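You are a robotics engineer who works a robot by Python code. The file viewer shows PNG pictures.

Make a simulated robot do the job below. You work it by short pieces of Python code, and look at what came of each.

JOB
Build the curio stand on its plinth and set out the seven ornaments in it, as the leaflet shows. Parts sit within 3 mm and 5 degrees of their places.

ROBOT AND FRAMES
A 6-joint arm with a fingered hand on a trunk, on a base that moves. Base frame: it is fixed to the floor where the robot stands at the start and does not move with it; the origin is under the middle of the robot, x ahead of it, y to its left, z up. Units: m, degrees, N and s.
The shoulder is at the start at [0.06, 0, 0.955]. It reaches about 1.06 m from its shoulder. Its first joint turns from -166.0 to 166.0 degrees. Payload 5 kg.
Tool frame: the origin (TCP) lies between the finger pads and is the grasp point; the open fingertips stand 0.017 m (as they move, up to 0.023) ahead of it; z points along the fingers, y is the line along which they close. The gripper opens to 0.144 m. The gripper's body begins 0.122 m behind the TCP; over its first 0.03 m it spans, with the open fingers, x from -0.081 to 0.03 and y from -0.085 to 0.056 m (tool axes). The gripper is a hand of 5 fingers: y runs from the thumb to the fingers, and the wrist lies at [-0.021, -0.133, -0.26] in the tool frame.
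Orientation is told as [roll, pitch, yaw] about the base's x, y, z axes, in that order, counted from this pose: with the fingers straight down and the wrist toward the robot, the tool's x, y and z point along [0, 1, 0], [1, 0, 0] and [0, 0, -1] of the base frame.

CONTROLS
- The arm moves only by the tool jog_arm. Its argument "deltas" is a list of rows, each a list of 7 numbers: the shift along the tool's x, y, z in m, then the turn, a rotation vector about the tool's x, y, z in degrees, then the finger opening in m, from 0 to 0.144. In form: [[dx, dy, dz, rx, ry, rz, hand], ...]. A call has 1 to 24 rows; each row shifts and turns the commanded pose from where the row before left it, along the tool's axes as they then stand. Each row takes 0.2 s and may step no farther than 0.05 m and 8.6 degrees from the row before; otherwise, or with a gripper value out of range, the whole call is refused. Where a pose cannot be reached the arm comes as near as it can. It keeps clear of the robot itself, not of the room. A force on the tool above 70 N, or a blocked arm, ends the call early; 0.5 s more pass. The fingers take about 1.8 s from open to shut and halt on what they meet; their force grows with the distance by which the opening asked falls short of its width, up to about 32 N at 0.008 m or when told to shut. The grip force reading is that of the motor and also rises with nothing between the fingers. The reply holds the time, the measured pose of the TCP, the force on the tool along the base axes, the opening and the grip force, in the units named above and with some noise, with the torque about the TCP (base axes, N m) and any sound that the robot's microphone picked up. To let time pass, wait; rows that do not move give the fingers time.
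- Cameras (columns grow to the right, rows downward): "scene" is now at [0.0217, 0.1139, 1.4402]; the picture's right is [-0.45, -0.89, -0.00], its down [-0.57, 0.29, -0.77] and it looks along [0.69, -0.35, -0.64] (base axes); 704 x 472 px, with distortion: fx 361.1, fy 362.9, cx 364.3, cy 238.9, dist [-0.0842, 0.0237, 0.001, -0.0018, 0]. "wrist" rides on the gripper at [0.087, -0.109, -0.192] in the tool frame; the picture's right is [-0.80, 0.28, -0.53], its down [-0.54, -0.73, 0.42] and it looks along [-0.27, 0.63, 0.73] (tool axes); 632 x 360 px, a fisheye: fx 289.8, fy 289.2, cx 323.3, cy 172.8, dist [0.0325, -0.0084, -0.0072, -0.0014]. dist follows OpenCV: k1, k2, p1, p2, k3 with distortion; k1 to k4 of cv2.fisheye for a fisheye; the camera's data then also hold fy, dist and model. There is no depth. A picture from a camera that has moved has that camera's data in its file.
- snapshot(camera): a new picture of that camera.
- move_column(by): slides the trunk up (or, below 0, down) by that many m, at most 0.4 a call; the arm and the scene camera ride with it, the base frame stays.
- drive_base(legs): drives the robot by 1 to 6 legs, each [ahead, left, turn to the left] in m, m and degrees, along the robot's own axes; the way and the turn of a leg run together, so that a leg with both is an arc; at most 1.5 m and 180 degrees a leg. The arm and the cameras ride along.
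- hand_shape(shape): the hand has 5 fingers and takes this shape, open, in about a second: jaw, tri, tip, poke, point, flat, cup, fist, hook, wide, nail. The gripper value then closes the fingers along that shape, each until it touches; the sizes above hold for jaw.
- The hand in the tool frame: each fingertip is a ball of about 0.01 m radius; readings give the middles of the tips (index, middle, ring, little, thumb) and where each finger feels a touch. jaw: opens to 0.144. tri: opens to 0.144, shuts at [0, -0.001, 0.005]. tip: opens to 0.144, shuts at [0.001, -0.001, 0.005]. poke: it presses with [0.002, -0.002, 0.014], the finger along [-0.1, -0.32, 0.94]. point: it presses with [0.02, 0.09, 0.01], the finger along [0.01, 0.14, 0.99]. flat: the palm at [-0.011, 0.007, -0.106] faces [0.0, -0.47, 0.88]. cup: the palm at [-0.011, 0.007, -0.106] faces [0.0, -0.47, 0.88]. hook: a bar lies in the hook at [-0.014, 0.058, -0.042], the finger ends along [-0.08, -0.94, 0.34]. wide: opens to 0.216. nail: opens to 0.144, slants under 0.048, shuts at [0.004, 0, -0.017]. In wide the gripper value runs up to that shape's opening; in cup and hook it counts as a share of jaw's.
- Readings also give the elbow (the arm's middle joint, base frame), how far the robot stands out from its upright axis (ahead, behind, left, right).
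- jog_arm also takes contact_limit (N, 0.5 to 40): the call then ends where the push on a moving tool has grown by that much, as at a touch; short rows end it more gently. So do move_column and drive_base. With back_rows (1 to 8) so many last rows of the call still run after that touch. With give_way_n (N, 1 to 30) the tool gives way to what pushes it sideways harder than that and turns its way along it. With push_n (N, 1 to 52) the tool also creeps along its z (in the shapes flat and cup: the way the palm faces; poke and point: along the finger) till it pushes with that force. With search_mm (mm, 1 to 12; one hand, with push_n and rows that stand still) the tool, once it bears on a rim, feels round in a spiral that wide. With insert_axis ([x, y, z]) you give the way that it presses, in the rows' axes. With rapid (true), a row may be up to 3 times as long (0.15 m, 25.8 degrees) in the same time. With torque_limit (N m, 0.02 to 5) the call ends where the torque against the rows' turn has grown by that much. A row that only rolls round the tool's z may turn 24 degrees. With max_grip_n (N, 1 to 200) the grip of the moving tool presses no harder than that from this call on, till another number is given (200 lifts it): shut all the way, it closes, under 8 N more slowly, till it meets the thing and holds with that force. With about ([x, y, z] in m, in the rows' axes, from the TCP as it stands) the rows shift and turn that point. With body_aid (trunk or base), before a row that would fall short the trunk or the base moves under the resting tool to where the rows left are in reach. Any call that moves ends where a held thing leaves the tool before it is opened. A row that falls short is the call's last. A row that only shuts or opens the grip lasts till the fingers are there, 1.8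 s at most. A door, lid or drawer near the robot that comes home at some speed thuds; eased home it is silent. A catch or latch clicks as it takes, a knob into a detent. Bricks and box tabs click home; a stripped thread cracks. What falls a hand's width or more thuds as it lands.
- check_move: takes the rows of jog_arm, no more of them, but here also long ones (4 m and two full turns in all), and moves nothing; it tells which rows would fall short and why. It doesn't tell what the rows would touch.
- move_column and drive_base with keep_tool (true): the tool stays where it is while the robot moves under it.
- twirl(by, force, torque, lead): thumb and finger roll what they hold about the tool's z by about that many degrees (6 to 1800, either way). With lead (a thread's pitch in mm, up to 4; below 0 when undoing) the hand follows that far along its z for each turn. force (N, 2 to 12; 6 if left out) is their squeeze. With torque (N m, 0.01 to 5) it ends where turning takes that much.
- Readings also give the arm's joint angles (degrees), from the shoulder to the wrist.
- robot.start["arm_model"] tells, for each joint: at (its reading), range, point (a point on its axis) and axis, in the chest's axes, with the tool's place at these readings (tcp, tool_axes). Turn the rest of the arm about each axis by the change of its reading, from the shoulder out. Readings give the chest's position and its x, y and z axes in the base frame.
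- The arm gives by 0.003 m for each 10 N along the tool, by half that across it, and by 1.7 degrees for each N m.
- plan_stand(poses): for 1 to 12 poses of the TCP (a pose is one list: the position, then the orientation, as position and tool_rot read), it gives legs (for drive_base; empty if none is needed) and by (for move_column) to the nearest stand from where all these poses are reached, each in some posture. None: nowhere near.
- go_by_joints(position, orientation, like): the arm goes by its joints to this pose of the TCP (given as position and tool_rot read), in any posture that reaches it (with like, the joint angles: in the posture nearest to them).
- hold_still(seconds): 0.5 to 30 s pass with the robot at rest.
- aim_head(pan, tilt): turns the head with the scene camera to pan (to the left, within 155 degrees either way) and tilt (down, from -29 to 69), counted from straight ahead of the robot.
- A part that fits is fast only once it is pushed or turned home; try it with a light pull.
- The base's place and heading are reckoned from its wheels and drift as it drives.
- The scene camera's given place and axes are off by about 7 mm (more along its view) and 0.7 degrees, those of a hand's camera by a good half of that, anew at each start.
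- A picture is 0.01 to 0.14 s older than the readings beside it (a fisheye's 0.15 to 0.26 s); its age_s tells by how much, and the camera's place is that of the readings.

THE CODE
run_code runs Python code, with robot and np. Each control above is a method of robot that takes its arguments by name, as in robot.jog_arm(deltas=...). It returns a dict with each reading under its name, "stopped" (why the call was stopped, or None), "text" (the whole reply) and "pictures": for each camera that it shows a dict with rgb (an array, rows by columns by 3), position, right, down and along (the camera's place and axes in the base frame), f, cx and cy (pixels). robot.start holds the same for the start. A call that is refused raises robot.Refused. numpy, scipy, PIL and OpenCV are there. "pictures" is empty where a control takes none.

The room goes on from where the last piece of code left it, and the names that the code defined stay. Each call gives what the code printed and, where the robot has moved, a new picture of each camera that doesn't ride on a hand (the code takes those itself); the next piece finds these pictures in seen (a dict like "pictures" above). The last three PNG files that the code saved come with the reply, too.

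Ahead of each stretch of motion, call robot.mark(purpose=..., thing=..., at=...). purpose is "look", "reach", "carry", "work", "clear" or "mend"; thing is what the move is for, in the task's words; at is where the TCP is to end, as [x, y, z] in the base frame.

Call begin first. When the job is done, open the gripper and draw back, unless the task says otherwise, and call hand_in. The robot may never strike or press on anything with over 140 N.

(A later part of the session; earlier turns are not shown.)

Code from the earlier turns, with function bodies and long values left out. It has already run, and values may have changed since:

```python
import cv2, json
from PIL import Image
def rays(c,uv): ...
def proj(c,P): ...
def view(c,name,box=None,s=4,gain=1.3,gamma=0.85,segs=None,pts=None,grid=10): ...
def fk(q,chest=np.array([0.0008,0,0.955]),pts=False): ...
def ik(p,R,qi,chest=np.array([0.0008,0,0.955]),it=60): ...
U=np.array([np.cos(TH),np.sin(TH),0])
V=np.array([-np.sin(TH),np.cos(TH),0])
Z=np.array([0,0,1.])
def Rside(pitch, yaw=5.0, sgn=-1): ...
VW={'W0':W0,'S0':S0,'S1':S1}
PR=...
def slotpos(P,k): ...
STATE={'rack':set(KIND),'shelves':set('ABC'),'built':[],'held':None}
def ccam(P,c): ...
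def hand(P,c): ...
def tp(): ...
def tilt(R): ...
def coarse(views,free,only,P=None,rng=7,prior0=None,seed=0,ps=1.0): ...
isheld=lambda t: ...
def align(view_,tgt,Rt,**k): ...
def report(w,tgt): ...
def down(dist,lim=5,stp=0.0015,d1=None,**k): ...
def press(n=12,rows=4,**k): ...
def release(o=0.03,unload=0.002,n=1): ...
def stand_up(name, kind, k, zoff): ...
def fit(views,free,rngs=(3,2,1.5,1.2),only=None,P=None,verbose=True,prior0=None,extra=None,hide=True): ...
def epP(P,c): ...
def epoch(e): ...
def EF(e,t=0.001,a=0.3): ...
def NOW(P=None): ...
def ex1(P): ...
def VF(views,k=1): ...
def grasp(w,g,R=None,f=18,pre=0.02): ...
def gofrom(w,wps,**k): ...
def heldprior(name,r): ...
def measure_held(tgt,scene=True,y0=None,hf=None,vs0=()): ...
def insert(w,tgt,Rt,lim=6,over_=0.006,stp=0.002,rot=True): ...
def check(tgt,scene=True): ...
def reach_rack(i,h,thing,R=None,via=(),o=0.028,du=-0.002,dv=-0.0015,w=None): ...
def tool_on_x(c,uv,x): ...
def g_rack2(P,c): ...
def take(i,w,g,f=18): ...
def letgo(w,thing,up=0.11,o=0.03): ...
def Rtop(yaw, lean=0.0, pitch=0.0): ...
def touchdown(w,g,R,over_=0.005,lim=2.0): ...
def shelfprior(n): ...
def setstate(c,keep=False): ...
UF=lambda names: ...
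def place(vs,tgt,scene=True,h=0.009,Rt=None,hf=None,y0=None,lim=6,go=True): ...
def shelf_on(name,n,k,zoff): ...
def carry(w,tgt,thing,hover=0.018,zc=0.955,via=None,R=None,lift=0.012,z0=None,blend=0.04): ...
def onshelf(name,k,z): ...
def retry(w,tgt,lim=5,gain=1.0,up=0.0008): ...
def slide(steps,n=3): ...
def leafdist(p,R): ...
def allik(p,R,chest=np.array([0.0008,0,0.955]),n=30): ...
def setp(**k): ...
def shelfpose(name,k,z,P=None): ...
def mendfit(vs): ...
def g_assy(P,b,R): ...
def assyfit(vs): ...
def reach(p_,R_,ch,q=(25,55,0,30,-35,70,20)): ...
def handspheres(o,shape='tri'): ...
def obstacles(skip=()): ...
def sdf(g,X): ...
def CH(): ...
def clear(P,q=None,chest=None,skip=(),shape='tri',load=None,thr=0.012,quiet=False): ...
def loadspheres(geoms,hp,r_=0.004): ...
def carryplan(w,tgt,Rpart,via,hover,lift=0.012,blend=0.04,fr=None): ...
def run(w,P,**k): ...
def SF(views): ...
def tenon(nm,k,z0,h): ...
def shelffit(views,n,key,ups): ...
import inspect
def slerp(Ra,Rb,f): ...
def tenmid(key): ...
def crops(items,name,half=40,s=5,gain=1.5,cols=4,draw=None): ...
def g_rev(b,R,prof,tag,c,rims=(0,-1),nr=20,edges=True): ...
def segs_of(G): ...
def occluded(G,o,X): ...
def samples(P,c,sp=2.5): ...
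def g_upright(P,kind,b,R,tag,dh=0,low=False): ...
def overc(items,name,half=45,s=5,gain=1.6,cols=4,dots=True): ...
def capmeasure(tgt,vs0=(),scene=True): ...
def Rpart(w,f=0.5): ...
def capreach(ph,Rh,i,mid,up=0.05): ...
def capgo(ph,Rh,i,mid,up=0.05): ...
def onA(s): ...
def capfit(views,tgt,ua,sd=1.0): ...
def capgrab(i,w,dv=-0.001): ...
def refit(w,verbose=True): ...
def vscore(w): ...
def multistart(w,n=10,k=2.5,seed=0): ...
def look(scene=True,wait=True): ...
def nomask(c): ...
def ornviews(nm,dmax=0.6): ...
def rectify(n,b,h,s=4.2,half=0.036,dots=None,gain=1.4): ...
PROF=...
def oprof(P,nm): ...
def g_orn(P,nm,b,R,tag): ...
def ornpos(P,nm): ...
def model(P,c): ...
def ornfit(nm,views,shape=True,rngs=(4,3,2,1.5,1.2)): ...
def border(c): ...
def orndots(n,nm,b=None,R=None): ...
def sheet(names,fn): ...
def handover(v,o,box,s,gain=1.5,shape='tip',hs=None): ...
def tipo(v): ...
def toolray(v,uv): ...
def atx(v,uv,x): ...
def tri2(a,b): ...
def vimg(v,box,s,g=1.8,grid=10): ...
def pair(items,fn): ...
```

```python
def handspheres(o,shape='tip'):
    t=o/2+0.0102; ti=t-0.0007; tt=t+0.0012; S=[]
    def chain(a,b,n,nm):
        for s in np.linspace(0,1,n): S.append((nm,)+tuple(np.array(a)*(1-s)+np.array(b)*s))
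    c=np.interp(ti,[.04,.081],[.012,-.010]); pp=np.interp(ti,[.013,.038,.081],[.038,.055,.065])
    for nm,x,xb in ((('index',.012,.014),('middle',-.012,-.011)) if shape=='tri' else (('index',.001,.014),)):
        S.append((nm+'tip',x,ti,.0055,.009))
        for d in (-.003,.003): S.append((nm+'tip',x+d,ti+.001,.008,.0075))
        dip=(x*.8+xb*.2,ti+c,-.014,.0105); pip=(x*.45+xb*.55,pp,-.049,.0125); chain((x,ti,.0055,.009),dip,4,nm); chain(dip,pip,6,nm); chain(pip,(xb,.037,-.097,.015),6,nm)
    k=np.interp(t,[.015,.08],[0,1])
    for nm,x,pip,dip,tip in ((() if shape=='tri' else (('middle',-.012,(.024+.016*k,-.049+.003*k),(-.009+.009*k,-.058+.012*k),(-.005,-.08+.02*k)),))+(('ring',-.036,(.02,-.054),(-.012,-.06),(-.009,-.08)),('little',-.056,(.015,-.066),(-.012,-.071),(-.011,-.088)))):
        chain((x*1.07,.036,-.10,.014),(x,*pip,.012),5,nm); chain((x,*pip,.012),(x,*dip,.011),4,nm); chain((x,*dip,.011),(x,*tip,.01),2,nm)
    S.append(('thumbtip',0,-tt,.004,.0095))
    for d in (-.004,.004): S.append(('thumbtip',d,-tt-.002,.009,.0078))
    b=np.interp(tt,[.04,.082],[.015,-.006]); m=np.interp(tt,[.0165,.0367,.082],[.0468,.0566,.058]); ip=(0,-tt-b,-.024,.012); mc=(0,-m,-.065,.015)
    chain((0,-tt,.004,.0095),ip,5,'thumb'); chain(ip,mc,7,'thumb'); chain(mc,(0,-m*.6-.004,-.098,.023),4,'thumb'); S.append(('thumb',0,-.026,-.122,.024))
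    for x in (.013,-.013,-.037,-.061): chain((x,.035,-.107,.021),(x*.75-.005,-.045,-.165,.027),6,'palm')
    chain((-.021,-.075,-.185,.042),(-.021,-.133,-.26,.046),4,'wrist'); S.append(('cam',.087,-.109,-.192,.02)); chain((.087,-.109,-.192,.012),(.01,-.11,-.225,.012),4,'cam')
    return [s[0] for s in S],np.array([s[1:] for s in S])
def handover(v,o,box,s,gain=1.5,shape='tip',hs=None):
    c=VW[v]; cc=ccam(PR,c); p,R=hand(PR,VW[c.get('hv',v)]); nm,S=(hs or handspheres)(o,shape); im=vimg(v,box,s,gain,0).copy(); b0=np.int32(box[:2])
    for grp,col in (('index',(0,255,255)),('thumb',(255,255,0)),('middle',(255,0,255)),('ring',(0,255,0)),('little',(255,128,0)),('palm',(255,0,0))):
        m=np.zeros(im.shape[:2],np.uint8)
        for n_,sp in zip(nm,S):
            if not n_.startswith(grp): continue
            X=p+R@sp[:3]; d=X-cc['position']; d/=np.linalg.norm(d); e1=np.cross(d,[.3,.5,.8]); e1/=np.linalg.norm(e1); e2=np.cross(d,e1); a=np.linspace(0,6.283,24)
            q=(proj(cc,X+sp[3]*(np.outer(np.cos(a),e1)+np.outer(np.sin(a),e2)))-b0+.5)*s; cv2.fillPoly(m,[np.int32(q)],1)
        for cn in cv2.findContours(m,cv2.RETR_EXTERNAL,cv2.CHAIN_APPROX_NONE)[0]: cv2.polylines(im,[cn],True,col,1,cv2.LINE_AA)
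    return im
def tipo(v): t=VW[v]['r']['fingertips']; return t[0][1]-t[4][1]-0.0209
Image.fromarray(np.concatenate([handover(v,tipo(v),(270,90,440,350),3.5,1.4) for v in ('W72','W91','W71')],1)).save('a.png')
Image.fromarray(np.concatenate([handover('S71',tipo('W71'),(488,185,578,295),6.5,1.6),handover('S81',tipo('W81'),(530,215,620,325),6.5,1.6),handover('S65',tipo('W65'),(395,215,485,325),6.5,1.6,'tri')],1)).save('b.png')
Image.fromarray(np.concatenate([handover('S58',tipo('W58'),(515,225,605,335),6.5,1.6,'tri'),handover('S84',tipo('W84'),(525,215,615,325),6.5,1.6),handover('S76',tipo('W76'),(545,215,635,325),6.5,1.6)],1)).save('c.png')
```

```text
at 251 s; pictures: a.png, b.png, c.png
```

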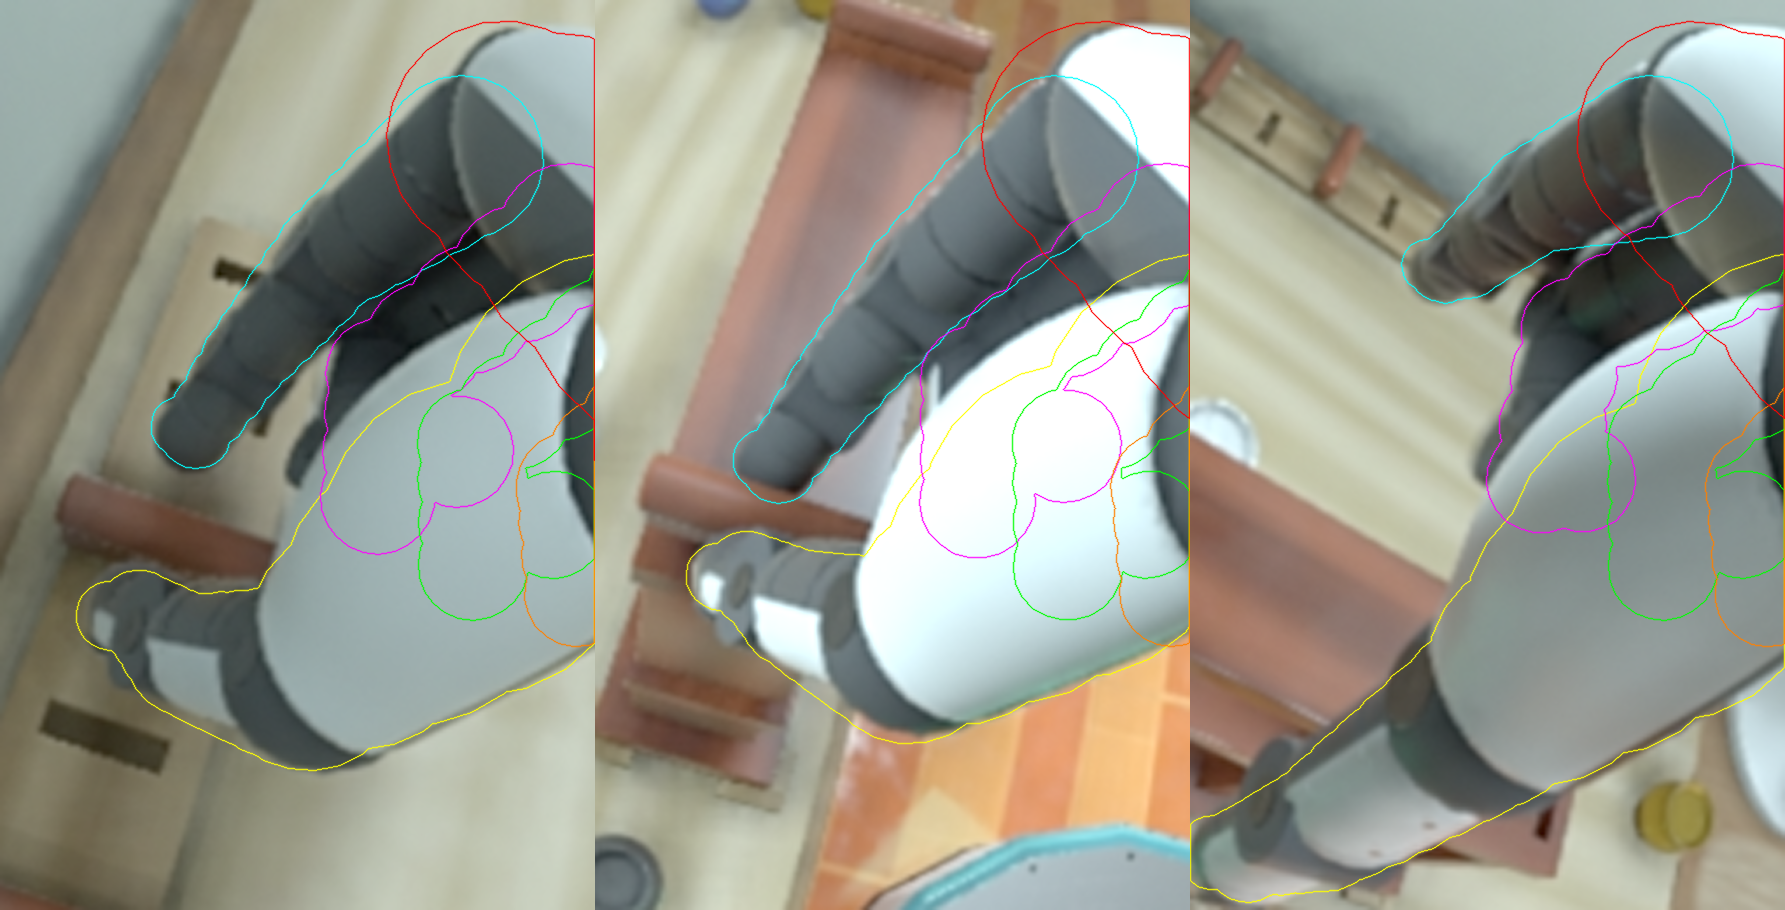

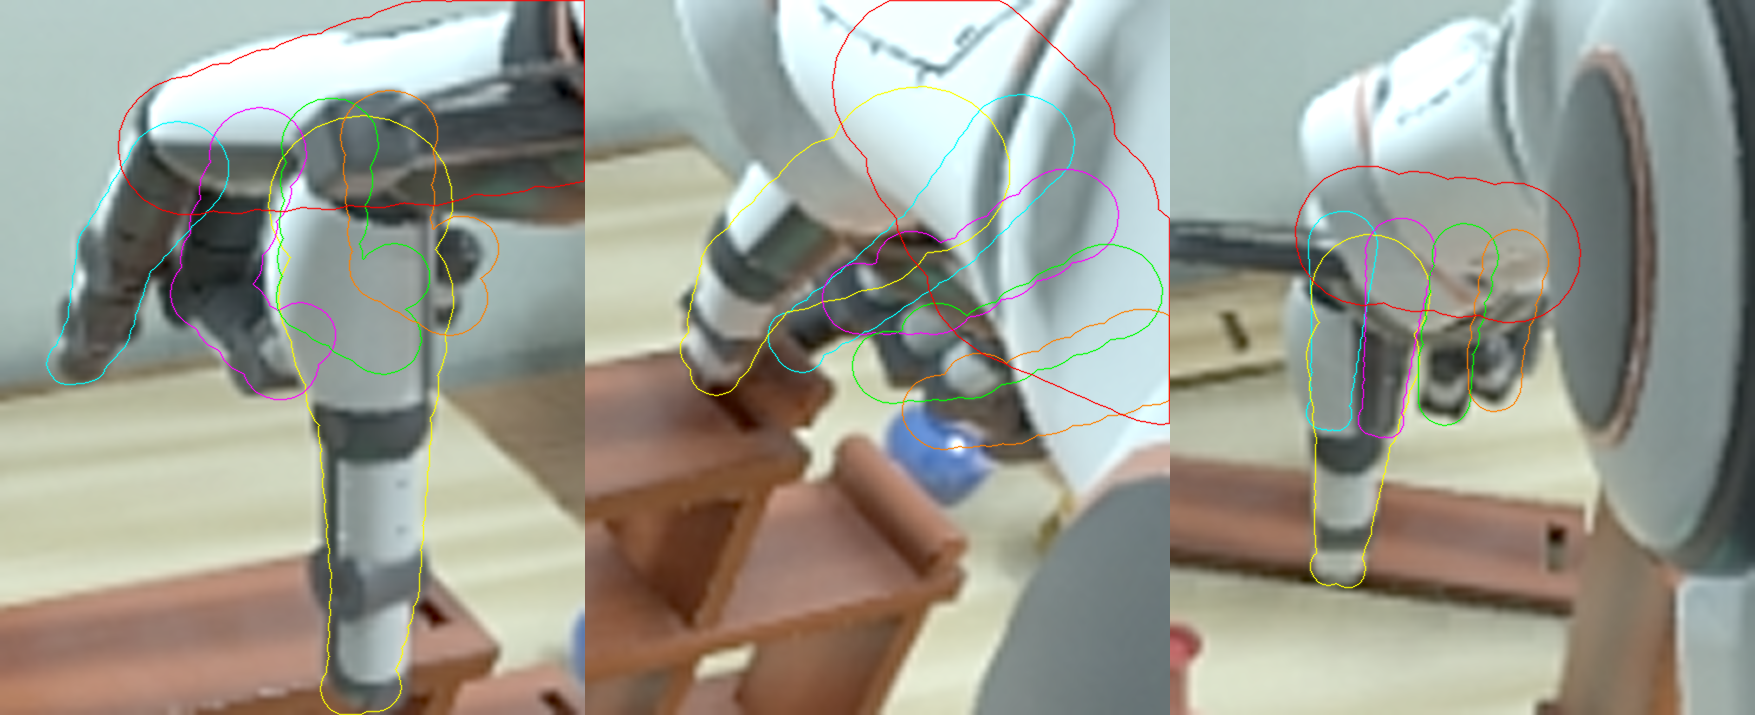

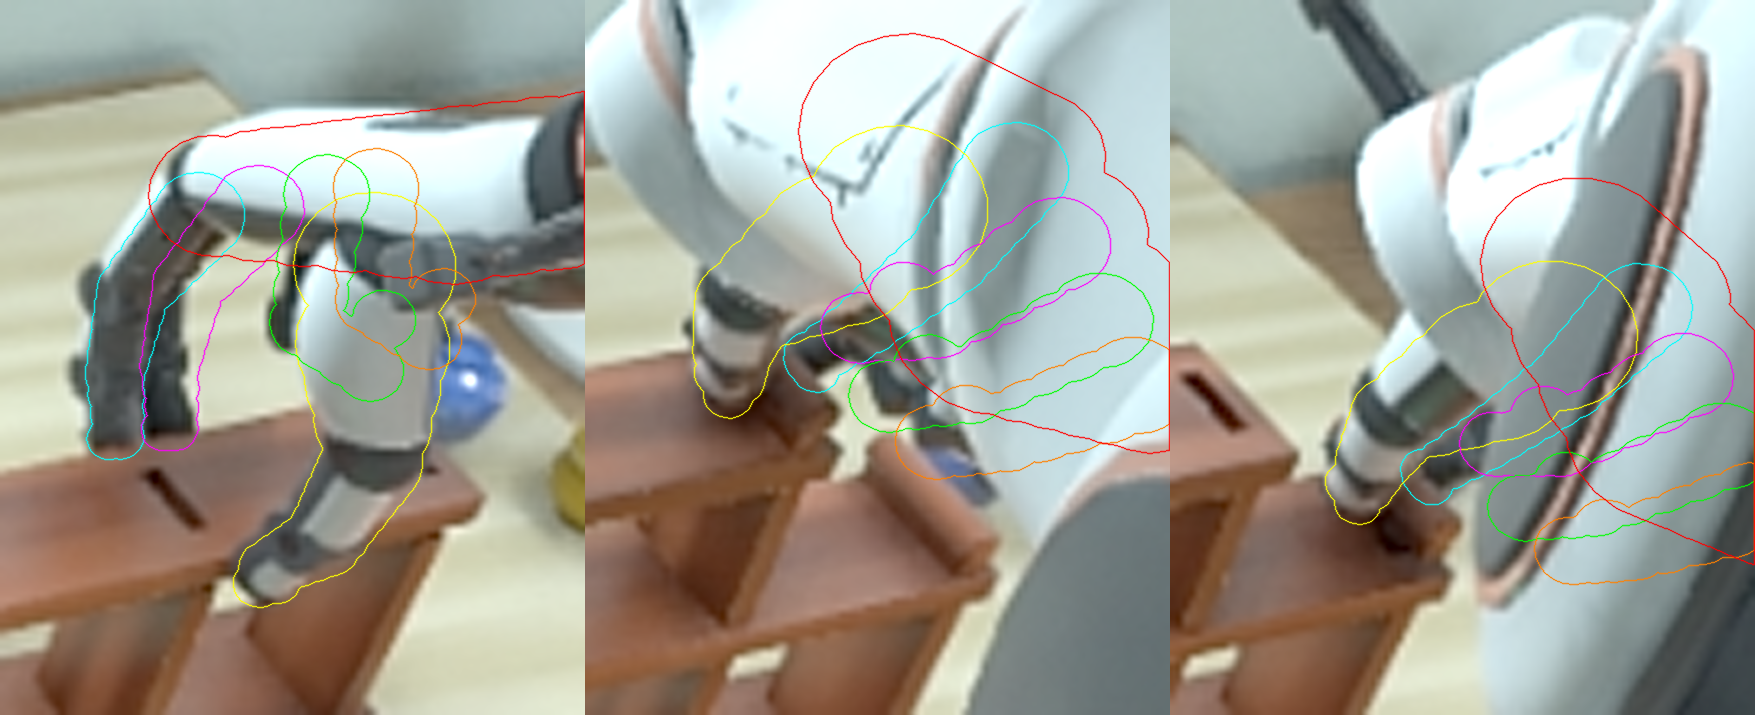

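```python
src=inspect.getsource(handspheres)
src=src.replace("('ring',-.036,(.02,-.054),(-.012,-.06),(-.009,-.08)),('little',-.056,(.015,-.066),(-.012,-.071),(-.011,-.088))","('ring',-.038,(.02,-.053),(-.01,-.056),(-.009,-.08)),('little',-.067,(.018,-.066),(-.012,-.07),(-.011,-.088))")
src=src.replace("chain((x*1.07,.036,-.10,.014),(x,*pip,.012),5,nm); chain((x,*pip,.012),(x,*dip,.011),4,nm); chain((x,*dip,.011),(x,*tip,.01),2,nm)","chain((x,.036,-.10,.014),(x,*pip,.013),5,nm); chain((x,*pip,.013),(max(x,-.059),*dip,.012),4,nm); chain((max(x,-.059),*dip,.012),(max(x,-.053),*tip,.01),2,nm)")
exec(src)
PIN=np.array([0.0005,-0.001,0.0047])
GR={'black':(0.027,0.041),'gourd':(0.043,0.021),'green':(0.060,0.0425),'gu':(0.057,0.022),'blue':(0.028,0.047),'red':(0.070,0.0135),'gold':(0.019,0.049)}
def place_of(nm):
    k,z={'black':(1.5,0),'gourd':(2.5,0),'green':(3.5,0),'gu':(1.5,.084),'blue':(2.5,.124),'red':(3.5,.124),'gold':(2,.208)}[nm]; return slotpos(NOW(),k)+Z*z
def hpose(b,h,pit,yaw):
    R=Rside(pit,PR['th']+yaw); return b+Z*h-R@PIN,R
def obst(pos,skip=()):
    sv=STATE['orn']; STATE['orn']={}; G=obstacles(skip); STATE['orn']=sv
    G=[(g[0],g[1],g[2],g[3]+(0.0005 if g[4] not in('table','wall') else 0),g[4],0) for g in G]
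    for nm,b in pos.items():
        if nm not in skip: G.append(('orn',b,np.eye(3),oprof(PR,nm),nm,0))
    return G
sdf0=sdf
def sdf(g,X):
    if g[0]!='orn': return sdf0(g,X)
    d=X-g[1]; rho=np.hypot(d[:,0],d[:,1]); pr=g[3]; zz=np.linspace(0,pr[-1,0],30); rr=np.interp(zz,pr[:,0],pr[:,1])
    return np.hypot(np.maximum(rho[:,None]-rr,0),d[:,2:3]-zz).min(1)
def gap(p,R,o,G,shape='tip',top=3):
    nm,S=handspheres(o,shape); X=p+S[:,:3]@R.T; out=[]
    for g in G: d=sdf(g,X)-S[:,3]; j=d.argmin(); out.append((round(d[j]*1e3,1),nm[j],g[4]))
    return sorted(out)[:top]
MAT={nm:ornpos(PR,nm) for nm in PROF}
G0=obst({})
for nm in ('black','gourd','green'):
    h,o=GR[nm]; print(nm)
    for pit in (45,55,65):
        row=[]
        for du in (-0.032,-0.026,-0.02,-0.012,0):
            best=max((min(gap(*hpose(place_of(nm)+U*du+V*dv,h,pit,y),o+0.007,G0,top=1)),y,dv) for y in range(-12,25,4) for dv in (-.004,-.002,0,.002,.004))
            row.append('%d: %.0f %s/%s y%d v%d'%(du*1e3,best[0][0],best[0][1],best[0][2],best[1],best[2]*1e3))
        print('  ',pit,' | '.join(row))
```

```text
black
   45 -32: -0 thumbtip/U1 y0 v0 | -26: -4 index/U2 y-4 v-2 | -20: -8 thumb/U1 y0 v2 | -12: -12 thumb/U1 y0 v2 | 0: -15 index/U2 y16 v-4
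   55 -32: -0 thumbtip/U1 y0 v0 | -26: -3 index/U2 y-4 v-2 | -20: -6 thumb/U1 y0 v2 | -12: -11 thumb/U1 y0 v2 | 0: -15 index/U2 y16 v-4
   65 -32: -0 thumbtip/U1 y-4 v0 | -26: -3 index/U2 y-4 v-2 | -20: -6 thumb/U1 y-8 v-4 | -12: -10 thumb/U1 y4 v4 | 0: -14 index/U2 y20 v-4
gourd
   45 -32: 7 index/U3 y-4 v-2 | -26: 2 index/U3 y-4 v-2 | -20: -1 index/U3 y4 v4 | -12: -6 thumb/U2 y4 v4 | 0: -12 thumb/U2 y4 v4
   55 -32: 8 index/U3 y-4 v-2 | -26: 4 index/U3 y-4 v-2 | -20: -0 thumb/U2 y4 v4 | -12: -5 thumb/U2 y4 v4 | 0: -10 index/U3 y-4 v-4
   65 -32: 8 index/U3 y0 v0 | -26: 5 index/U3 y-4 v-2 | -20: 1 index/U3 y-4 v-2 | -12: -3 index/U3 y0 v0 | 0: -8 thumb/U2 y0 v0
green
   45 -32: -1 thumbtip/U3 y0 v0 | -26: -5 index/U4 y-4 v-2 | -20: -8 thumb/U3 y0 v2 | -12: -12 index/U4 y0 v2 | 0: -14 index/U4 y12 v-4
   55 -32: -1 thumbtip/U3 y-4 v0 | -26: -4 index/U4 y-4 v-2 | -20: -7 thumb/U3 y0 v2 | -12: -12 index/U4 y4 v4 | 0: -14 index/U4 y20 v-4
   65 -32: -1 thumbtip/U3 y-4 v0 | -26: -3 thumb/U3 y-4 v-2 | -20: -7 thumb/U3 y-8 v-4 | -12: -11 thumb/U3 y-4 v0 | 0: -14 index/U4 y24 v-4
at 251 s; pictures: none, as the robot has not moved
```

```python
GR['green']=(0.031,0.0295)
PL={nm:place_of(nm) for nm in PROF}
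def table(fn,pits,yaws):
    print('      '+''.join('%7d'%y for y in yaws))
    for pit in pits:
        gs=[fn(pit,y) for y in yaws]; print('  %3d '%pit+''.join('%7.0f'%g[0] for g in gs),'  best',max(gs))
for nm,oth in (('gu',()),('blue',('gu',)),('red',('gu','blue'))):
    h,o=GR[nm]; G=obst({k:PL[k] for k in oth+('black','gourd','green')}); print(nm,'place')
    table(lambda pit,y:gap(*hpose(PL[nm],h,pit,y),o+0.006,G,top=1)[0],(35,40,45,50,55,60,70),(-60,-50,-40,-30,-20,-10,0,10,20,30,40,50))
print('blue before gu'); G=obst({k:PL[k] for k in ('black','gourd','green')})
table(lambda pit,y:gap(*hpose(PL['blue'],0.028,pit,y),0.047+0.006,G,top=1)[0],(35,40,45,50,55,60,70),(-80,-70,-60,-50,-40,-30,-20,-10,0))
```

```text
gu place
          -60    -50    -40    -30    -20    -10      0     10     20     30     40     50
   35     -18    -19    -18    -19    -19    -19    -14    -16    -16    -16    -18    -18   best (np.float64(-14.4), 'index', 'SA')
   40     -19    -18    -18    -18    -19    -18    -13    -14    -19    -19    -19    -19   best (np.float64(-12.8), 'thumb', 'UT')
   45     -17    -18    -17    -17    -18    -17    -10    -11    -17    -19    -19    -19   best (np.float64(-10.5), 'thumb', 'UT')
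   50     -19    -16    -18    -18    -17    -16    -10     -6    -12    -17    -20    -20   best (np.float64(-5.8), 'index', 'SA')
   55     -17    -18    -18    -18    -18    -15    -10     -3     -7    -12    -18    -19   best (np.float64(-3.1), 'thumb', 'UT')
   60     -16    -18    -17    -17    -18    -15     -9     -2     -1     -8    -14    -21   best (np.float64(-1.0), 'index', 'SA')
   70     -18    -16    -16    -16    -18    -14     -8     -1      6      4     -6    -14   best (np.float64(5.8), 'thumb', 'UT')
blue place
          -60    -50    -40    -30    -20    -10      0     10     20     30     40     50
   35     -15    -20    -20    -20    -20    -19    -18    -18    -18    -18    -18    -19   best (np.float64(-15.0), 'thumb', 'SA')
   40     -18    -20    -20    -20    -20    -14    -17    -16    -16    -17    -18    -17   best (np.float64(-14.3), 'thumb', 'SA')
   45     -22    -22    -22    -22    -18    -13    -17    -16    -16    -16    -17    -17   best (np.float64(-13.3), 'index', 'UM')
   50     -23    -23    -23    -19    -14    -13    -17    -17    -17    -15    -16    -19   best (np.float64(-13.0), 'index', 'UM')
   55     -25    -25    -21    -15    -10    -12    -17    -16    -16    -16    -17    -18   best (np.float64(-9.6), 'thumb', 'SA')
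   60     -29    -24    -17    -11     -6    -12    -17    -16    -16    -16    -16    -16   best (np.float64(-6.5), 'index', 'UM')
   70     -16    -14    -12     -3     -5    -12    -16    -16    -15    -16    -15    -15   best (np.float64(-2.9), 'thumb', 'gu')
red place
          -60    -50    -40    -30    -20    -10      0     10     20     30     40     50
   35     -10    -13    -13    -13    -13    -12     -8     -4     -1      4      7      9   best (np.float64(9.2), 'thumbtip', 'SA')
   40     -12    -15    -15    -15    -15    -12     -9     -4     -1      4      7      9   best (np.float64(9.1), 'thumbtip', 'SA')
   45     -15    -17    -18    -18    -16    -13     -8     -5     -1      5      7      9   best (np.float64(9.0), 'thumbtip', 'SA')
   50     -16    -16    -16    -16    -16    -13     -8     -6     -1      5      7      9   best (np.float64(8.9), 'thumbtip', 'SA')
   55     -16    -16    -17    -16    -16    -14    -10     -7     -1      5      7      9   best (np.float64(8.9), 'thumbtip', 'SA')
   60     -17    -16    -16    -16    -19    -13    -12     -7     -0      5      7      9   best (np.float64(9.0), 'thumbtip', 'SA')
   70     -18    -17    -17    -17    -17    -16    -12     -6      1      6      7      9   best (np.float64(9.2), 'thumbtip', 'SA')
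blue before gu
          -80    -70    -60    -50    -40    -30    -20    -10      0
   35     -15    -15    -15    -20    -20    -20    -20    -19    -18   best (np.float64(-14.9), 'ring', 'SA')
   40     -17    -15    -18    -20    -20    -20    -20    -14    -17   best (np.float64(-14.3), 'thumb', 'SA')
   45     -28    -28    -22    -22    -22    -22    -18    -13    -17   best (np.float64(-13.3), 'index', 'UM')
   50     -29    -26    -23    -23    -23    -19    -14    -13    -17   best (np.float64(-13.0), 'index', 'UM')
   55     -30    -29    -25    -25    -21    -15    -10    -12    -17   best (np.float64(-9.6), 'thumb', 'SA')
   60     -33    -29    -29    -24    -17    -11     -6    -12    -17   best (np.float64(-6.5), 'index', 'UM')
   70     -31    -30    -16    -14     -6      1     -5    -12    -16   best (np.float64(1.1), 'thumb', 'SA')
at 251 s; pictures: none, as the robot has not moved
```

```python
def rad(nm,h): pr=oprof(PR,nm); return float(np.interp(h,pr[:,0],pr[:,1]))
G=obst({k:PL[k] for k in ('black','gourd','green')}); Gm=obst({})
print('gu')
for h in (0.052,0.056,0.060,0.064):
    row=[]
    for pit in (62,66,70,74):
        o=2*rad('gu',h)+0.005
        g=max((gap(*hpose(PL['gu']+Z*0.002,h,pit,y),o,G,top=1)[0],y) for y in range(10,40,3)); pk=gap(*hpose(MAT['gu'],h,pit,-90),o+0.012,Gm,top=1)[0]
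        row.append('p%d: %.0f %s/%s y%d, pick %.0f %s'%(pit,g[0][0],g[0][1],g[0][2],g[1],pk[0],pk[1]))
    print(h,' | '.join(row))
print('red')
G=obst({k:PL[k] for k in ('black','gourd','green','blue')})
for h in (0.058,0.063,0.068,0.075):
    print(h,end=' '); table(lambda pit,y:gap(*hpose(PL['red'],h,pit,y),0.02,G,top=1)[0],(35,50),(10,20,30,40,50,60))
print('blue')
for oth in ((),('gu',)):
  G=obst({k:PL[k] for k in ('black','gourd','green')+oth})
  for pit in (42,50):
    for du in (-0.024,-0.02,-0.015):
        row=[]
        for dv in (0,0.005,0.01,0.015,0.02,0.025):
            g=max((gap(*hpose(PL['blue']+U*du+V*dv+Z*0.001,0.027,pit,y),0.051,G,top=1)[0],y) for y in range(-45,6,5)); row.append('v%d: %.0f %s/%s y%d'%(dv*1e3,g[0][0],g[0][1],g[0][2],g[1]))
        print(oth,pit,du,' | '.join(row))
```

```text
gu
0.052 p62: 4 index/SA y19, pick 13 little | p66: 8 index/SA y22, pick 6 little | p70: 8 thumb/UT y22, pick -0 little | p74: 7 thumb/UT y19, pick -6 little
0.056 p62: 3 thumb/UT y16, pick 16 index | p66: 6 thumb/UT y19, pick 10 little | p70: 8 thumb/UT y22, pick 4 little | p74: 8 thumb/UT y22, pick -2 little
0.06 p62: 0 thumb/UT y13, pick 15 index | p66: 3 thumb/UT y16, pick 14 little | p70: 6 index/SA y22, pick 8 little | p74: 8 thumb/UT y22, pick 2 little
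0.064 p62: -1 index/SA y13, pick 14 index | p66: 1 index/SA y16, pick 15 index | p70: 4 index/SA y19, pick 12 little | p74: 7 index/SA y22, pick 6 little
red
0.058            10     20     30     40     50     60
   35     -10     -5      1      8     13     16   best (np.float64(16.1), 'thumbtip', 'SA')
   50      -9     -2      5     11     13     15   best (np.float64(15.1), 'thumbtip', 'SA')
0.063            10     20     30     40     50     60
   35      -8     -4      1      8     11     14   best (np.float64(13.6), 'thumbtip', 'SA')
   50      -8     -2      5      8     10     13   best (np.float64(12.8), 'thumbtip', 'SA')
0.068            10     20     30     40     50     60
   35      -5     -2      3      7      9     12   best (np.float64(12.0), 'thumbtip', 'SA')
   50      -7     -2      5      7      9     12   best (np.float64(11.6), 'thumbtip', 'SA')
0.075            10     20     30     40     50     60
   35      -2      1      5      7      9     12   best (np.float64(11.6), 'thumbtip', 'SA')
   50      -3      1      5      7      9     11   best (np.float64(11.4), 'thumbtip', 'SA')
blue
() 42 -0.024 v0: -0 indextip/UM y-15 | v5: 2 index/UM y-10 | v10: 4 thumb/SA y-10 | v15: 6 index/UM y-5 | v20: 8 thumb/SA y-5 | v25: 8 thumb/SA y-5
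() 42 -0.02 v0: -3 thumb/SA y-15 | v5: -1 index/UM y-10 | v10: 1 thumb/SA y-10 | v15: 3 index/UM y-5 | v20: 5 thumb/SA y-5 | v25: 5 thumb/SA y-5
() 42 -0.015 v0: -7 thumb/SA y-15 | v5: -4 index/UM y-10 | v10: -3 index/UM y-5 | v15: 1 thumb/SA y-5 | v20: 1 thumb/SA y-5 | v25: 1 thumb/SA y-5
() 50 -0.024 v0: 1 indextip/UM y-20 | v5: 5 indextip/UM y-15 | v10: 7 index/UM y-10 | v15: 10 thumb/SA y-10 | v20: 11 index/UM y-5 | v25: 14 thumb/SA y-5
() 50 -0.02 v0: -0 thumb/SA y-20 | v5: 3 thumb/SA y-15 | v10: 4 index/UM y-10 | v15: 7 thumb/SA y-10 | v20: 9 index/UM y-5 | v25: 11 thumb/SA y-5
() 50 -0.015 v0: -3 index/UM y-15 | v5: -0 thumb/SA y-15 | v10: 1 index/UM y-10 | v15: 4 thumb/SA y-10 | v20: 7 thumb/SA y-5 | v25: 7 thumb/SA y-5
('gu',) 42 -0.024 v0: -0 indextip/UM y-15 | v5: 2 index/UM y-10 | v10: 4 thumb/SA y-10 | v15: 6 index/UM y-5 | v20: 8 thumb/SA y-5 | v25: 8 thumb/SA y-5
('gu',) 42 -0.02 v0: -3 thumb/SA y-15 | v5: -1 index/UM y-10 | v10: 1 thumb/SA y-10 | v15: 3 index/UM y-5 | v20: 5 thumb/SA y-5 | v25: 5 thumb/SA y-5
('gu',) 42 -0.015 v0: -7 thumb/SA y-15 | v5: -4 index/UM y-10 | v10: -3 index/UM y-5 | v15: 1 thumb/SA y-5 | v20: 1 thumb/SA y-5 | v25: 1 thumb/SA y-5
('gu',) 50 -0.024 v0: 1 indextip/UM y-20 | v5: 5 indextip/UM y-15 | v10: 7 index/UM y-10 | v15: 10 thumb/SA y-10 | v20: 11 index/UM y-5 | v25: 13 thumb/gu y-5
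('gu',) 50 -0.02 v0: -0 thumb/SA y-20 | v5: 3 thumb/SA y-15 | v10: 4 index/UM y-10 | v15: 7 thumb/SA y-10 | v20: 9 index/UM y-5 | v25: 10 thumb/gu y-5
('gu',) 50 -0.015 v0: -3 index/UM y-15 | v5: -0 thumb/SA y-15 | v10: 1 index/UM y-10 | v15: 4 thumb/SA y-10 | v20: 7 thumb/SA y-5 | v25: 6 thumb/gu y-5
at 251 s; pictures: none, as the robot has not moved
```

```python
GR.update(black=(0.027,0.041),gourd=(0.045,0.021),green=(0.031,0.0295),gu=(0.053,0.022),red=(0.062,0.0137),blue=(0.027,0.047),gold=(0.019,0.049))
yaws=list(range(-120,61,15)); print('           '+''.join('%6d'%y for y in yaws))
def pickrow(nm,pit,gone):
    G=obst({k:v for k,v in MAT.items() if k not in gone and k!=nm}); G=[g for g in G if g[4]!='table']; h,o=GR[nm]
    gs=[gap(*hpose(MAT[nm],h,pit,y),o+0.014,G,top=1)[0] for y in yaws]
    print('%-6s %3d '%(nm,pit)+''.join('%6.0f'%g[0] for g in gs),'| table',gap(*hpose(MAT[nm],h,pit,0),o+0.014,[g for g in obst({}) if g[4]=='table'],top=1)[0][:2],gone)
    print('           '+''.join('%6s'%g[2][:5] for g in gs))
pickrow('black',46,()); pickrow('green',46,('black',)); pickrow('gourd',46,('black',)); pickrow('gourd',46,('black','green'))
pickrow('gu',66,('black','green','gourd')); pickrow('gu',66,('black','green','gourd','red')); pickrow('red',45,('black','green','gourd'))
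pickrow('blue',48,()); pickrow('blue',48,('gold',)); pickrow('gold',30,()); pickrow('gold',30,('blue',))
```

```text
-120  -105   -90   -75   -60   -45   -30   -15     0    15    30    45    60
black   46    -21   -16     3    17    21    22    17    12     8    -2   -16   -22   -28 | table (np.float64(13.0), 'thumbtip') ()
            green green green   red green plint plint plint    U1    SC    SC    SC    SC
green   46     -5    24    44    52    61    54    45    37    31    27    20    17     8 | table (np.float64(17.0), 'thumbtip') ('black',)
            leafl leafl   red   red   red   red   red   red   red   red   red   red   red
gourd   46    -72   -35   -44   -27    12    20     9     6     0   -19   -17     2    21 | table (np.float64(31.0), 'thumbtip') ('black',)
             wall  wall leafl leafl leafl leafl green green   red   red   red   red    SA
gourd   46    -72   -35   -44   -27    12    20    31    27     0   -19   -17     2    21 | table (np.float64(31.0), 'thumbtip') ('black', 'green')
             wall  wall leafl leafl leafl leafl leafl   red   red   red   red   red    SA
gu      66     25    31    13   -10   -21   -30   -30   -30   -28   -24   -27   -31   -22 | table (np.float64(7.1), 'little') ('black', 'green', 'gourd')
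             wall    SC plint    U1    U1    SC    SC    SC    SC    U2    U3    U3    U3
gu      66     25    31    13   -10   -21   -30   -30   -30   -28   -24   -27   -31   -22 | table (np.float64(7.1), 'little') ('black', 'green', 'gourd', 'red')
             wall    SC plint    U1    U1    SC    SC    SC    SC    U2    U3    U3    U3
red     45     10     7    46    94    98    93    81    71    58    27     1   -13   -20 | table (np.float64(48.0), 'thumbtip') ('black', 'green', 'gourd')
            leafl leafl leafl leafl plint    SC    SC    SC    SC    SC    SC    SC    UT
blue    48     20    16     8     1    -5    -4   -39   -25   -12   -12   -12    -9     2 | table (np.float64(11.1), 'little') ()
             wall  gold  gold  gold  gold  gold   K4i   K4i  gold  gold  gold  gold  gold
blue    48     20    58    51    43    34     2   -39   -25    23    73    64    37     6 | table (np.float64(11.1), 'little') ('gold',)
             wall  wall plint plint    U4    SB   K4i   K4i    SB   fan   fan   fan   fan
gold    30      9     3    -6    -8    -3     5    13    24    35    46    50    39    28 | table (np.float64(5.2), 'thumbtip') ()
             blue  blue  blue  blue  blue  blue  blue  blue  blue  blue  blue  blue  blue
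gold    30     64    78    69    50    36    15    20    38    74    67    59    56    47 | table (np.float64(5.2), 'thumbtip') ('blue',)
              fan    U4    SB    SB   K4i   K4i   K4i   K4i   K4i   fan   fan   fan   fan
at 251 s; pictures: none, as the robot has not moved
```

```python
POSES=[('black pick',hpose(MAT['black'],.027,46,-20)),('black set',hpose(PL['black']-U*.033,.027,46,-2)),
('green pick',hpose(MAT['green'],.031,46,0)),('green set',hpose(PL['green']-U*.028,.031,46,-2)),
('gourd pick',hpose(MAT['gourd'],.045,46,-22)),('gourd set',hpose(PL['gourd']-U*.028,.045,46,-2)),
('gu pick',hpose(MAT['gu'],.053,66,-100)),('gu set',hpose(PL['gu'],.053,66,22)),('gu front',hpose(PL['gu']-U*.07-V*.015,.053,66,22)),
('red pick',hpose(MAT['red'],.062,42,10)),('red set',hpose(PL['red'],.062,42,45)),
('gold pick',hpose(MAT['gold'],.021,35,10)),('gold set',hpose(PL['gold'],.021,35,0)),
('blue pick',hpose(MAT['blue'],.027,48,12)),('blue set',hpose(PL['blue']-U*.02+V*.012,.027,48,-10))]
def bestik(p,R,chest):
    out=[]
    for q5,q6,q7 in ((-60,40,100),(-120,40,150),(60,-40,-60),(0,60,0),(120,-40,-120)):
        q,e=ik(p,R,[-np.degrees(np.arctan2(p[1]-chest[1],p[0]-chest[0])),20,0,100,q5,q6,q7],chest,60)
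        if e<1e-3 and not any(np.abs(q-o).max()<2 for o in out): out.append(q)
    return out
for bx,by,cz in ((0,0,1.113),(-0.12,0,1.113),(-0.12,0,0.95),(-0.12,0,1.17)):
    ch=np.array([bx,by,cz]); print(ch)
    for nm,(p,R) in POSES: print('   %-11s'%nm,[np.round(q[[0,1,3,4,5,6]]).astype(int).tolist() for q in bestik(p,R,ch)])
```

```text
[0.    0.    1.113]
   black pick  [[-21, 26, 137, 111, -65, 56]]
   black set   []
   green pick  [[-31, 26, 135, 102, -61, 54]]
   green set   [[45, 24, 132, 6, -37, 71]]
   gourd pick  [[-26, 47, 90, -88, 77, 169], [-26, 47, 90, 136, -77, 33]]
   gourd set   [[33, 15, 144, 25, -41, 65]]
   gu pick     []
   gu set      []
   gu front    []
   red pick    [[-12, 18, 136, 78, -45, 38]]
   red set     [[58, 22, 101, 54, 56, -64], [58, 22, 101, -96, -56, 146]]
   gold pick   [[55, 60, 63, 51, 18, -21], [55, 60, 63, -120, -18, 168]]
   gold set    [[22, -12, 132, -62, 28, 113], [21, -12, 132, 132, -28, -53]]
   blue pick   [[52, 64, 62, -81, -23, 141], [52, 63, 62, 87, 23, -51]]
   blue set    [[25, -3, 144, 63, -30, 31]]
[-0.12   0.     1.113]
   black pick  [[-15, 35, 117, 114, -64, 43]]
   black set   [[11, 24, 134, 57, -44, 52]]
   green pick  [[-23, 35, 116, 101, -57, 40]]
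   green set   [[35, 33, 115, 24, -29, 57]]
   gourd pick  [[-21, 64, 58, -86, 82, 151], [-21, 64, 58, 141, -82, 18]]
   gourd set   [[24, 25, 126, 41, -35, 51]]
   gu pick     []
   gu set      [[30, 19, 133, -10, -53, 100], [30, 19, 133, 143, 53, -108]]
   gu front    [[39, 15, 141, -18, -58, 105], [39, 15, 141, 131, 58, -106]]
   red pick    [[-9, 31, 114, 85, -39, 23]]
   red set     [[48, 33, 85, 52, 50, -50], [48, 33, 85, -102, -50, 156]]
   gold pick   [[48, 85, 15, 5, 37, 21]]
   gold set    [[16, 6, 113, -65, 33, 116], [16, 6, 113, 132, -33, -47]]
   blue pick   []
   blue set    [[18, 12, 125, 79, -33, 21]]
[-0.12  0.    0.95]
   black pick  [[-15, 16, 116, -90, 69, 163], [-15, 16, 116, 128, -69, 21]]
   black set   [[11, 0, 131, -105, 30, 169], [11, 0, 131, 90, -30, 5]]
   green pick  [[-23, 15, 116, -92, 59, 163], [-23, 15, 116, 119, -59, 14]]
   green set   [[35, 14, 113, 64, -9, 5]]
   gourd pick  [[-21, 52, 56, -85, 91, 135], [-21, 52, 56, 148, -91, 8]]
   gourd set   [[24, 5, 123, -105, 18, 167], [24, 5, 123, 84, -18, -4]]
   gu pick     []
   gu set      [[30, -2, 129, -38, -27, 118], [30, -2, 129, 128, 27, -75]]
   gu front    [[39, -9, 136, -50, -34, 130], [39, -9, 136, 112, 34, -67]]
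   red pick    [[-9, 14, 111, -85, 39, 146], [-9, 14, 111, 116, -39, -14]]
   red set     [[48, 27, 71, 33, 63, -31]]
   gold pick   []
   gold set    [[16, 0, 96, -48, 52, 84], [16, 0, 96, 159, -52, -69]]
   blue pick   []
   blue set    [[18, -2, 115, -75, 34, 134], [18, -2, 115, 123, -34, -28]]
[-0.12  0.    1.17]
   black pick  [[-15, 44, 114, 109, -63, 50]]
   black set   [[11, 33, 131, 53, -51, 62]]
   green pick  [[-23, 43, 114, 97, -58, 48]]
   green set   [[35, 40, 114, 23, -36, 62]]
   gourd pick  [[-21, 70, 55, -86, 80, 155], [-21, 70, 55, 139, -80, 20]]
   gourd set   [[24, 34, 125, 38, -42, 59]]
   gu pick     []
   gu set      [[30, 29, 132, -4, -61, 99], [30, 29, 132, 143, 61, -114]]
   gu front    [[39, 25, 139, -12, -67, 102], [39, 25, 139, 132, 67, -115]]
   red pick    [[-9, 38, 113, 77, -42, 34]]
   red set     [[48, 37, 87, 59, 47, -58], [48, 37, 87, -96, -47, 147]]
   gold pick   []
   gold set    [[16, 10, 117, -78, 29, 133], [16, 10, 117, 117, -29, -32]]
   blue pick   []
   blue set    [[18, 19, 126, 67, -37, 36]]
at 251 s; pictures: none, as the robot has not moved
```

```python
PD=dict(POSES); PD['gu pick']=hpose(MAT['gu'],.053,66,-95); PD['black front']=hpose(PL['black']-U*.075,.027,46,-2)
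def ikB(p,R,chest,sg=-1):
    best=None
    for q5,q7 in ((60,40),(130,0),(-30,100)) if sg<0 else ((-60,100),(-100,150),(50,-40)):
        q,e=ik(p,R,[-np.degrees(np.arctan2(p[1]-chest[1],p[0]-chest[0]-.06)),20,0,100,q5,50*sg,q7],chest,40)
        if e<1e-3 and q[5]*sg>0: return q
    return None
def qs(q): return '      --          ' if q is None else '%3d %3d %4d %4d %4d'%(q[1],q[3],q[4],q[5],q[6])
names=['black front','black pick','gourd pick','gu pick','gu front','blue pick','gold pick']
print(' '*20+' | '.join('%-20s'%n for n in names))
for bx,by in ((0,0),(0,0.12),(0.05,0.15),(-0.05,0.12),(-0.08,0),(-0.12,-0.1),(-0.15,-0.15),(-0.1,-0.25)):
    for cz in (0.75,0.9,1.05,1.17):
        ch=np.array([bx,by,cz]); print('%5.2f %5.2f %4.2f    '%(bx,by,cz)+' | '.join('%-20s'%qs(ikB(*PD[n],ch)) for n in names))
```

```text
black front          | black pick           | gourd pick           | gu pick              | gu front             | blue pick            | gold pick           
 0.00  0.00 0.75    -39 133  158  -42  -69 | -15 120  147  -89    4 |  24  71  155 -103    6 |       --             |       --             |       --             |       --            
 0.00  0.00 0.90          --             |  -5 133  135  -75   20 |  29  85  147  -90   16 |       --             | -28 144  -77  -47  160 |       --             |       --            
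 0.00  0.00 1.05          --             |  14 138  118  -66   45 |  40  90  138  -80   28 |       --             |       --             |  57  64  -92  -23  153 |       --            
 0.00  0.00 1.17          --             |  36 133  106  -64   65 |  53  87  132  -75   36 |       --             |       --             |  69  58  -72  -23  132 |  65  60 -108  -16  154
 0.00  0.12 0.75          --             | -19 123  140  -69  -14 |  17  81  148  -89   -3 |       --             |       --             |       --             |       --            
 0.00  0.12 0.90          --             |  -9 137  120  -57    8 |  22  95  138  -76    9 |       --             |  -9 128  -75  -59  158 |       --             |       --            
 0.00  0.12 1.05          --             |  12 141   96  -55   43 |  35  99  126  -68   24 |       --             |   7 136  -54  -63  128 |       --             |       --            
 0.00  0.12 1.17     28 145   14  -58   75 |  35 137   83  -62   68 |  49  97  118  -65   36 |       --             |  26 135  -41  -72  111 |       --             |       --            
 0.05  0.15 0.75          --             | -27 129  140  -64  -22 |   8  93  146  -85   -3 |       --             |       --             |       --             |       --            
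 0.05  0.15 0.90    -21 143  -99  -12  158 | -18 144  117  -52    3 |  14 106  134  -73   11 |       --             |  -7 126  -76  -68  160 |       --             |       --            
 0.05  0.15 1.05          --             |       --             |  28 111  121  -65   29 |       --             |   8 134  -61  -69  132 |       --             |       --            
 0.05  0.15 1.17          --             |  33 144   74  -64   75 |  43 108  112  -63   43 |  78  49  163 -121   71 |  27 133  -49  -75  114 |       --             |       --            
-0.05  0.12 0.75          --             | -10 116  139  -68  -13 |  26  69  150  -90   -6 |       --             |       --             |       --             |       --            
-0.05  0.12 0.90    -13 136   94   -5  -28 |  -1 129  120  -57    8 |  30  83  139  -77    5 |       --             |  -5 125  -73  -51  155 |       --             |       --            
-0.05  0.12 1.05      7 142   17  -31   61 |  17 133   98  -55   39 |  41  88  129  -69   19 |       --             |  10 132  -50  -58  126 |       --             |       --            
-0.05  0.12 1.17     30 139   20  -54   72 |  37 129   86  -59   61 |  54  85  122  -66   29 |       --             |  28 131  -36  -68  110 |       --             |       --            
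-0.08  0.00 0.75    -25 124  148  -41  -56 |  -3 108  145  -85    1 |  40  46  157 -106    0 |       --             |       --             |       --             |       --            
-0.08  0.00 0.90    -17 140  106  -27  -17 |   5 121  133  -72   17 |  41  65  149  -92    9 |       --             | -18 137  -70  -34  150 |       --             |       --            
-0.08  0.00 1.05          --             |  22 124  118  -65   38 |  51  71  141  -82   19 |       --             |   0 145  -32  -50  113 |       --             |       --            
-0.08  0.00 1.17     28 144   46  -58   71 |  40 121  107  -63   55 |  63  67  136  -77   26 |       --             |  23 144  -14  -70  102 |  83  33 -109  -20  171 |       --            
-0.12 -0.10 0.75    -20 120  141  -57  -31 |   8  94  151  -96    9 |       --             |       --             |       --             |       --             |       --            
-0.12 -0.10 0.90    -12 136  115  -45   -4 |  16 107  142  -83   21 |  65  24  160 -111    7 |       --             | -22 140  -47  -14  126 |       --             |       --            
-0.12 -0.10 1.05      7 142   83  -46   37 |  30 110  131  -73   36 |  69  38  152  -98   15 |       --             |       --             |  59  59 -106  -11  167 |       --            
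-0.12 -0.10 1.17     30 139   68  -57   65 |  46 107  123  -69   47 |  81  31  150  -93   18 |       --             |       --             |  72  54  -65  -11  126 |       --            
-0.15 -0.15 0.75    -14 115  140  -63  -23 |  16  84  154 -101   11 |       --             |       --             |       --             |       --             |       --            
-0.15 -0.15 0.90     -6 130  119  -52    0 |  23  97  146  -88   22 |       --             |       --             | -20 138    8  -10   72 |       --             |       --            
-0.15 -0.15 1.05     12 136   93  -50   34 |  36 100  137  -78   34 |       --             |       --             |  -1 146   12  -42   85 |  58  62 -107   -6  169 |       --            
-0.15 -0.15 1.17     32 133   79  -57   59 |  50  97  130  -73   43 |       --             |       --             |  22 145   20  -69   93 |  70  57  -43   -8  105 |       --            
-0.10 -0.25 0.75    -16 117  145  -82   -6 |  19  80  163 -115   23 |       --             |       --             | -34 126  137  -31  -42 |       --             |       --            
-0.10 -0.25 0.90     -8 132  131  -69   11 |  25  93  156 -100   31 |       --             |       --             | -30 145   85  -24   10 |       --             |       --            
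-0.10 -0.25 1.05     10 138  112  -62   38 |  38  96  148  -88   40 |       --             |       --             |       --             |  43  89   -3  -12   70 |  38  91   97   -4  -42
-0.10 -0.25 1.17     31 135   98  -62   61 |  52  93  142  -81   47 |       --             |       --             |       --             |  57  85    2  -23   70 |  51  89   24  -12   35
at 251 s; pictures: none, as the robot has not moved
```

```python
def allq(p,R,chest,n=14,seed=0):
    out=[]; rg=np.random.default_rng(seed)
    for i in range(n):
        q=[-np.degrees(np.arctan2(p[1]-chest[1],p[0]-chest[0]-.06)),50,0,60,rg.uniform(-160,160),rg.uniform(-140,140),rg.uniform(-170,170)]; q,e=ik(p,R,q,chest,50)
        if e<1e-3 and not any(np.abs(q-o).max()<2 for o in out): out.append(q)
    return out
def armgap(q,chest,G):
    L=fk(q,chest,True)[2]; X=[];rr=[];nm=[]
    for a,b,r_,n_ in ((1,3,.058,'upper'),(3,4,.055,'fore'),(4,5,.046,'fore'),(5,6,.047,'wristj')): X+=list(np.linspace(L[a],L[b],10)); rr+=[r_]*10; nm+=[n_]*10
    X=np.array(X); out=[]
    for g in G: d=sdf(g,X)-rr; j=d.argmin(); out.append((round(d[j]*1e3),nm[j],g[4]))
    return min(out)
G=obst({k:MAT[k] for k in ('red','blue','gold')}); Gn=[g for g in G if g[4]!='table']
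for pit in (63,):
  for y in (-88,-92,-98,105,112,120,130):
    p,R=hpose(MAT['gu'],.053,pit,y); print('pitch',pit,'yaw',y,gap(p,R,0.034,Gn,top=2))
    for ch in ([(0,0,1.113),(0,0,0.98),(0.05,0.05,1.05),(0,0.12,1.1)] if y<0 else [(0,0,1.113),(0,-0.2,1.113),(-0.08,-0.3,1.113),(0,-0.45,1.113)]):
        ch=np.array(ch); print('     ',ch,[(np.round(q[[0,1,3,4,5,6]]).astype(int).tolist(),armgap(q,ch,G)) for q in allq(p,R,ch,10)])
```

```text
pitch 63 yaw -88 [(np.float64(13.3), 'palm', 'plinth'), (np.float64(16.7), 'index', 'SC')]
      [0.    0.    1.113] [([-1, 70, 55, -99, 129, 163], (52, 'wristj', 'red'))]
      [0.   0.   0.98] [([-1, 57, 59, -107, 138, 149], (52, 'wristj', 'red'))]
      [0.05 0.05 1.05] [([4, 55, 74, -96, 120, 169], (52, 'wristj', 'red'))]
      [0.   0.12 1.1 ] [([9, 71, 52, 162, -120, 63], (52, 'wristj', 'red')), ([9, 71, 52, -100, 120, 161], (52, 'wristj', 'red'))]
pitch 63 yaw -92 [(np.float64(19.7), 'index', 'SC'), (np.float64(20.1), 'palm', 'plinth')]
      [0.    0.    1.113] [([0, 74, 47, -103, 137, 156], (66, 'wristj', 'red'))]
      [0.   0.   0.98] [([0, 61, 51, -113, 147, 141], (64, 'fore', 'red'))]
      [0.05 0.05 1.05] [([4, 58, 68, -98, 126, 165], (66, 'wristj', 'red'))]
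      [0.   0.12 1.1 ] [([9, 75, 43, -103, 128, 154], (66, 'wristj', 'red'))]
pitch 63 yaw -98 [(np.float64(24.6), 'index', 'SC'), (np.float64(29.5), 'index', 'U2')]
      [0.    0.    1.113] [([1, 83, 30, -117, 156, 137], (67, 'fore', 'SA'))]
      [0.   0.   0.98] []
      [0.05 0.05 1.05] [([5, 63, 59, -102, 137, 157], (81, 'wristj', 'table'))]
      [0.   0.12 1.1 ] [([10, 90, 16, -119, 149, 130], (59, 'fore', 'red')), ([10, 94, 8, -125, 154, 122], (49, 'fore', 'red'))]
pitch 63 yaw 105 [(np.float64(3.3), 'wrist', 'SB'), (np.float64(9.3), 'wrist', 'U4')]
      [0.    0.    1.113] []
      [ 0.    -0.2    1.113] [([30, 61, 72, -82, -99, 149], (-1, 'wristj', 'SB')), ([30, 61, 72, 37, 99, -91], (-1, 'wristj', 'SB'))]
      [-0.08  -0.3    1.113] [([19, 66, 62, -79, -91, 153], (-1, 'wristj', 'SB')), ([19, 66, 62, 46, 91, -81], (-1, 'wristj', 'SB'))]
      [ 0.    -0.45   1.113] [([8, 51, 93, -71, -78, 133], (-1, 'wristj', 'SB')), ([8, 51, 93, 65, 78, -90], (-1, 'wristj', 'SB'))]
pitch 63 yaw 112 [(np.float64(28.5), 'wrist', 'SB'), (np.float64(33.6), 'wrist', 'U4')]
      [0.    0.    1.113] []
      [ 0.    -0.2    1.113] [([29, 66, 62, -82, -107, 156], (22, 'fore', 'K4i')), ([29, 66, 62, 30, 107, -93], (22, 'fore', 'K4i'))]
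      [-0.08  -0.3    1.113] [([19, 73, 49, -80, -100, 162], (24, 'wristj', 'SB')), ([19, 73, 50, 38, 100, -80], (24, 'wristj', 'SB'))]
      [ 0.    -0.45   1.113] [([8, 55, 85, -76, -84, 139], (24, 'wristj', 'SB')), ([8, 55, 85, 56, 84, -89], (24, 'wristj', 'SB'))]
pitch 63 yaw 120 [(np.float64(36.7), 'thumbtip', 'plinth'), (np.float64(48.2), 'thumb', 'U3')]
      [0.    0.    1.113] []
      [ 0.    -0.2    1.113] [([27, 73, 49, -80, -118, 165], (18, 'fore', 'K4i')), ([27, 73, 49, 20, 118, -95], (18, 'fore', 'K4i'))]
      [-0.08  -0.3    1.113] [([18, 85, 25, 28, 115, -79], (10, 'fore', 'K4i'))]
      [ 0.    -0.45   1.113] [([7, 60, 75, -80, -91, 147], (53, 'fore', 'K4i')), ([7, 60, 75, 46, 91, -88], (53, 'fore', 'K4i'))]
pitch 63 yaw 130 [(np.float64(39.0), 'thumbtip', 'plinth'), (np.float64(52.8), 'thumbtip', 'U2')]
      [0.    0.    1.113] []
      [ 0.    -0.2    1.113] [([25, 98, 2, -57, -149, -157], (-28, 'fore', 'K4i')), ([25, 87, 21, 5, 140, -101], (-6, 'fore', 'K4i'))]
      [-0.08  -0.3    1.113] []
      [ 0.    -0.45   1.113] [([6, 67, 61, -81, -103, 156], (56, 'fore', 'K4i')), ([6, 67, 61, 35, 103, -88], (56, 'fore', 'K4i'))]
at 251 s; pictures: none, as the robot has not moved
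```

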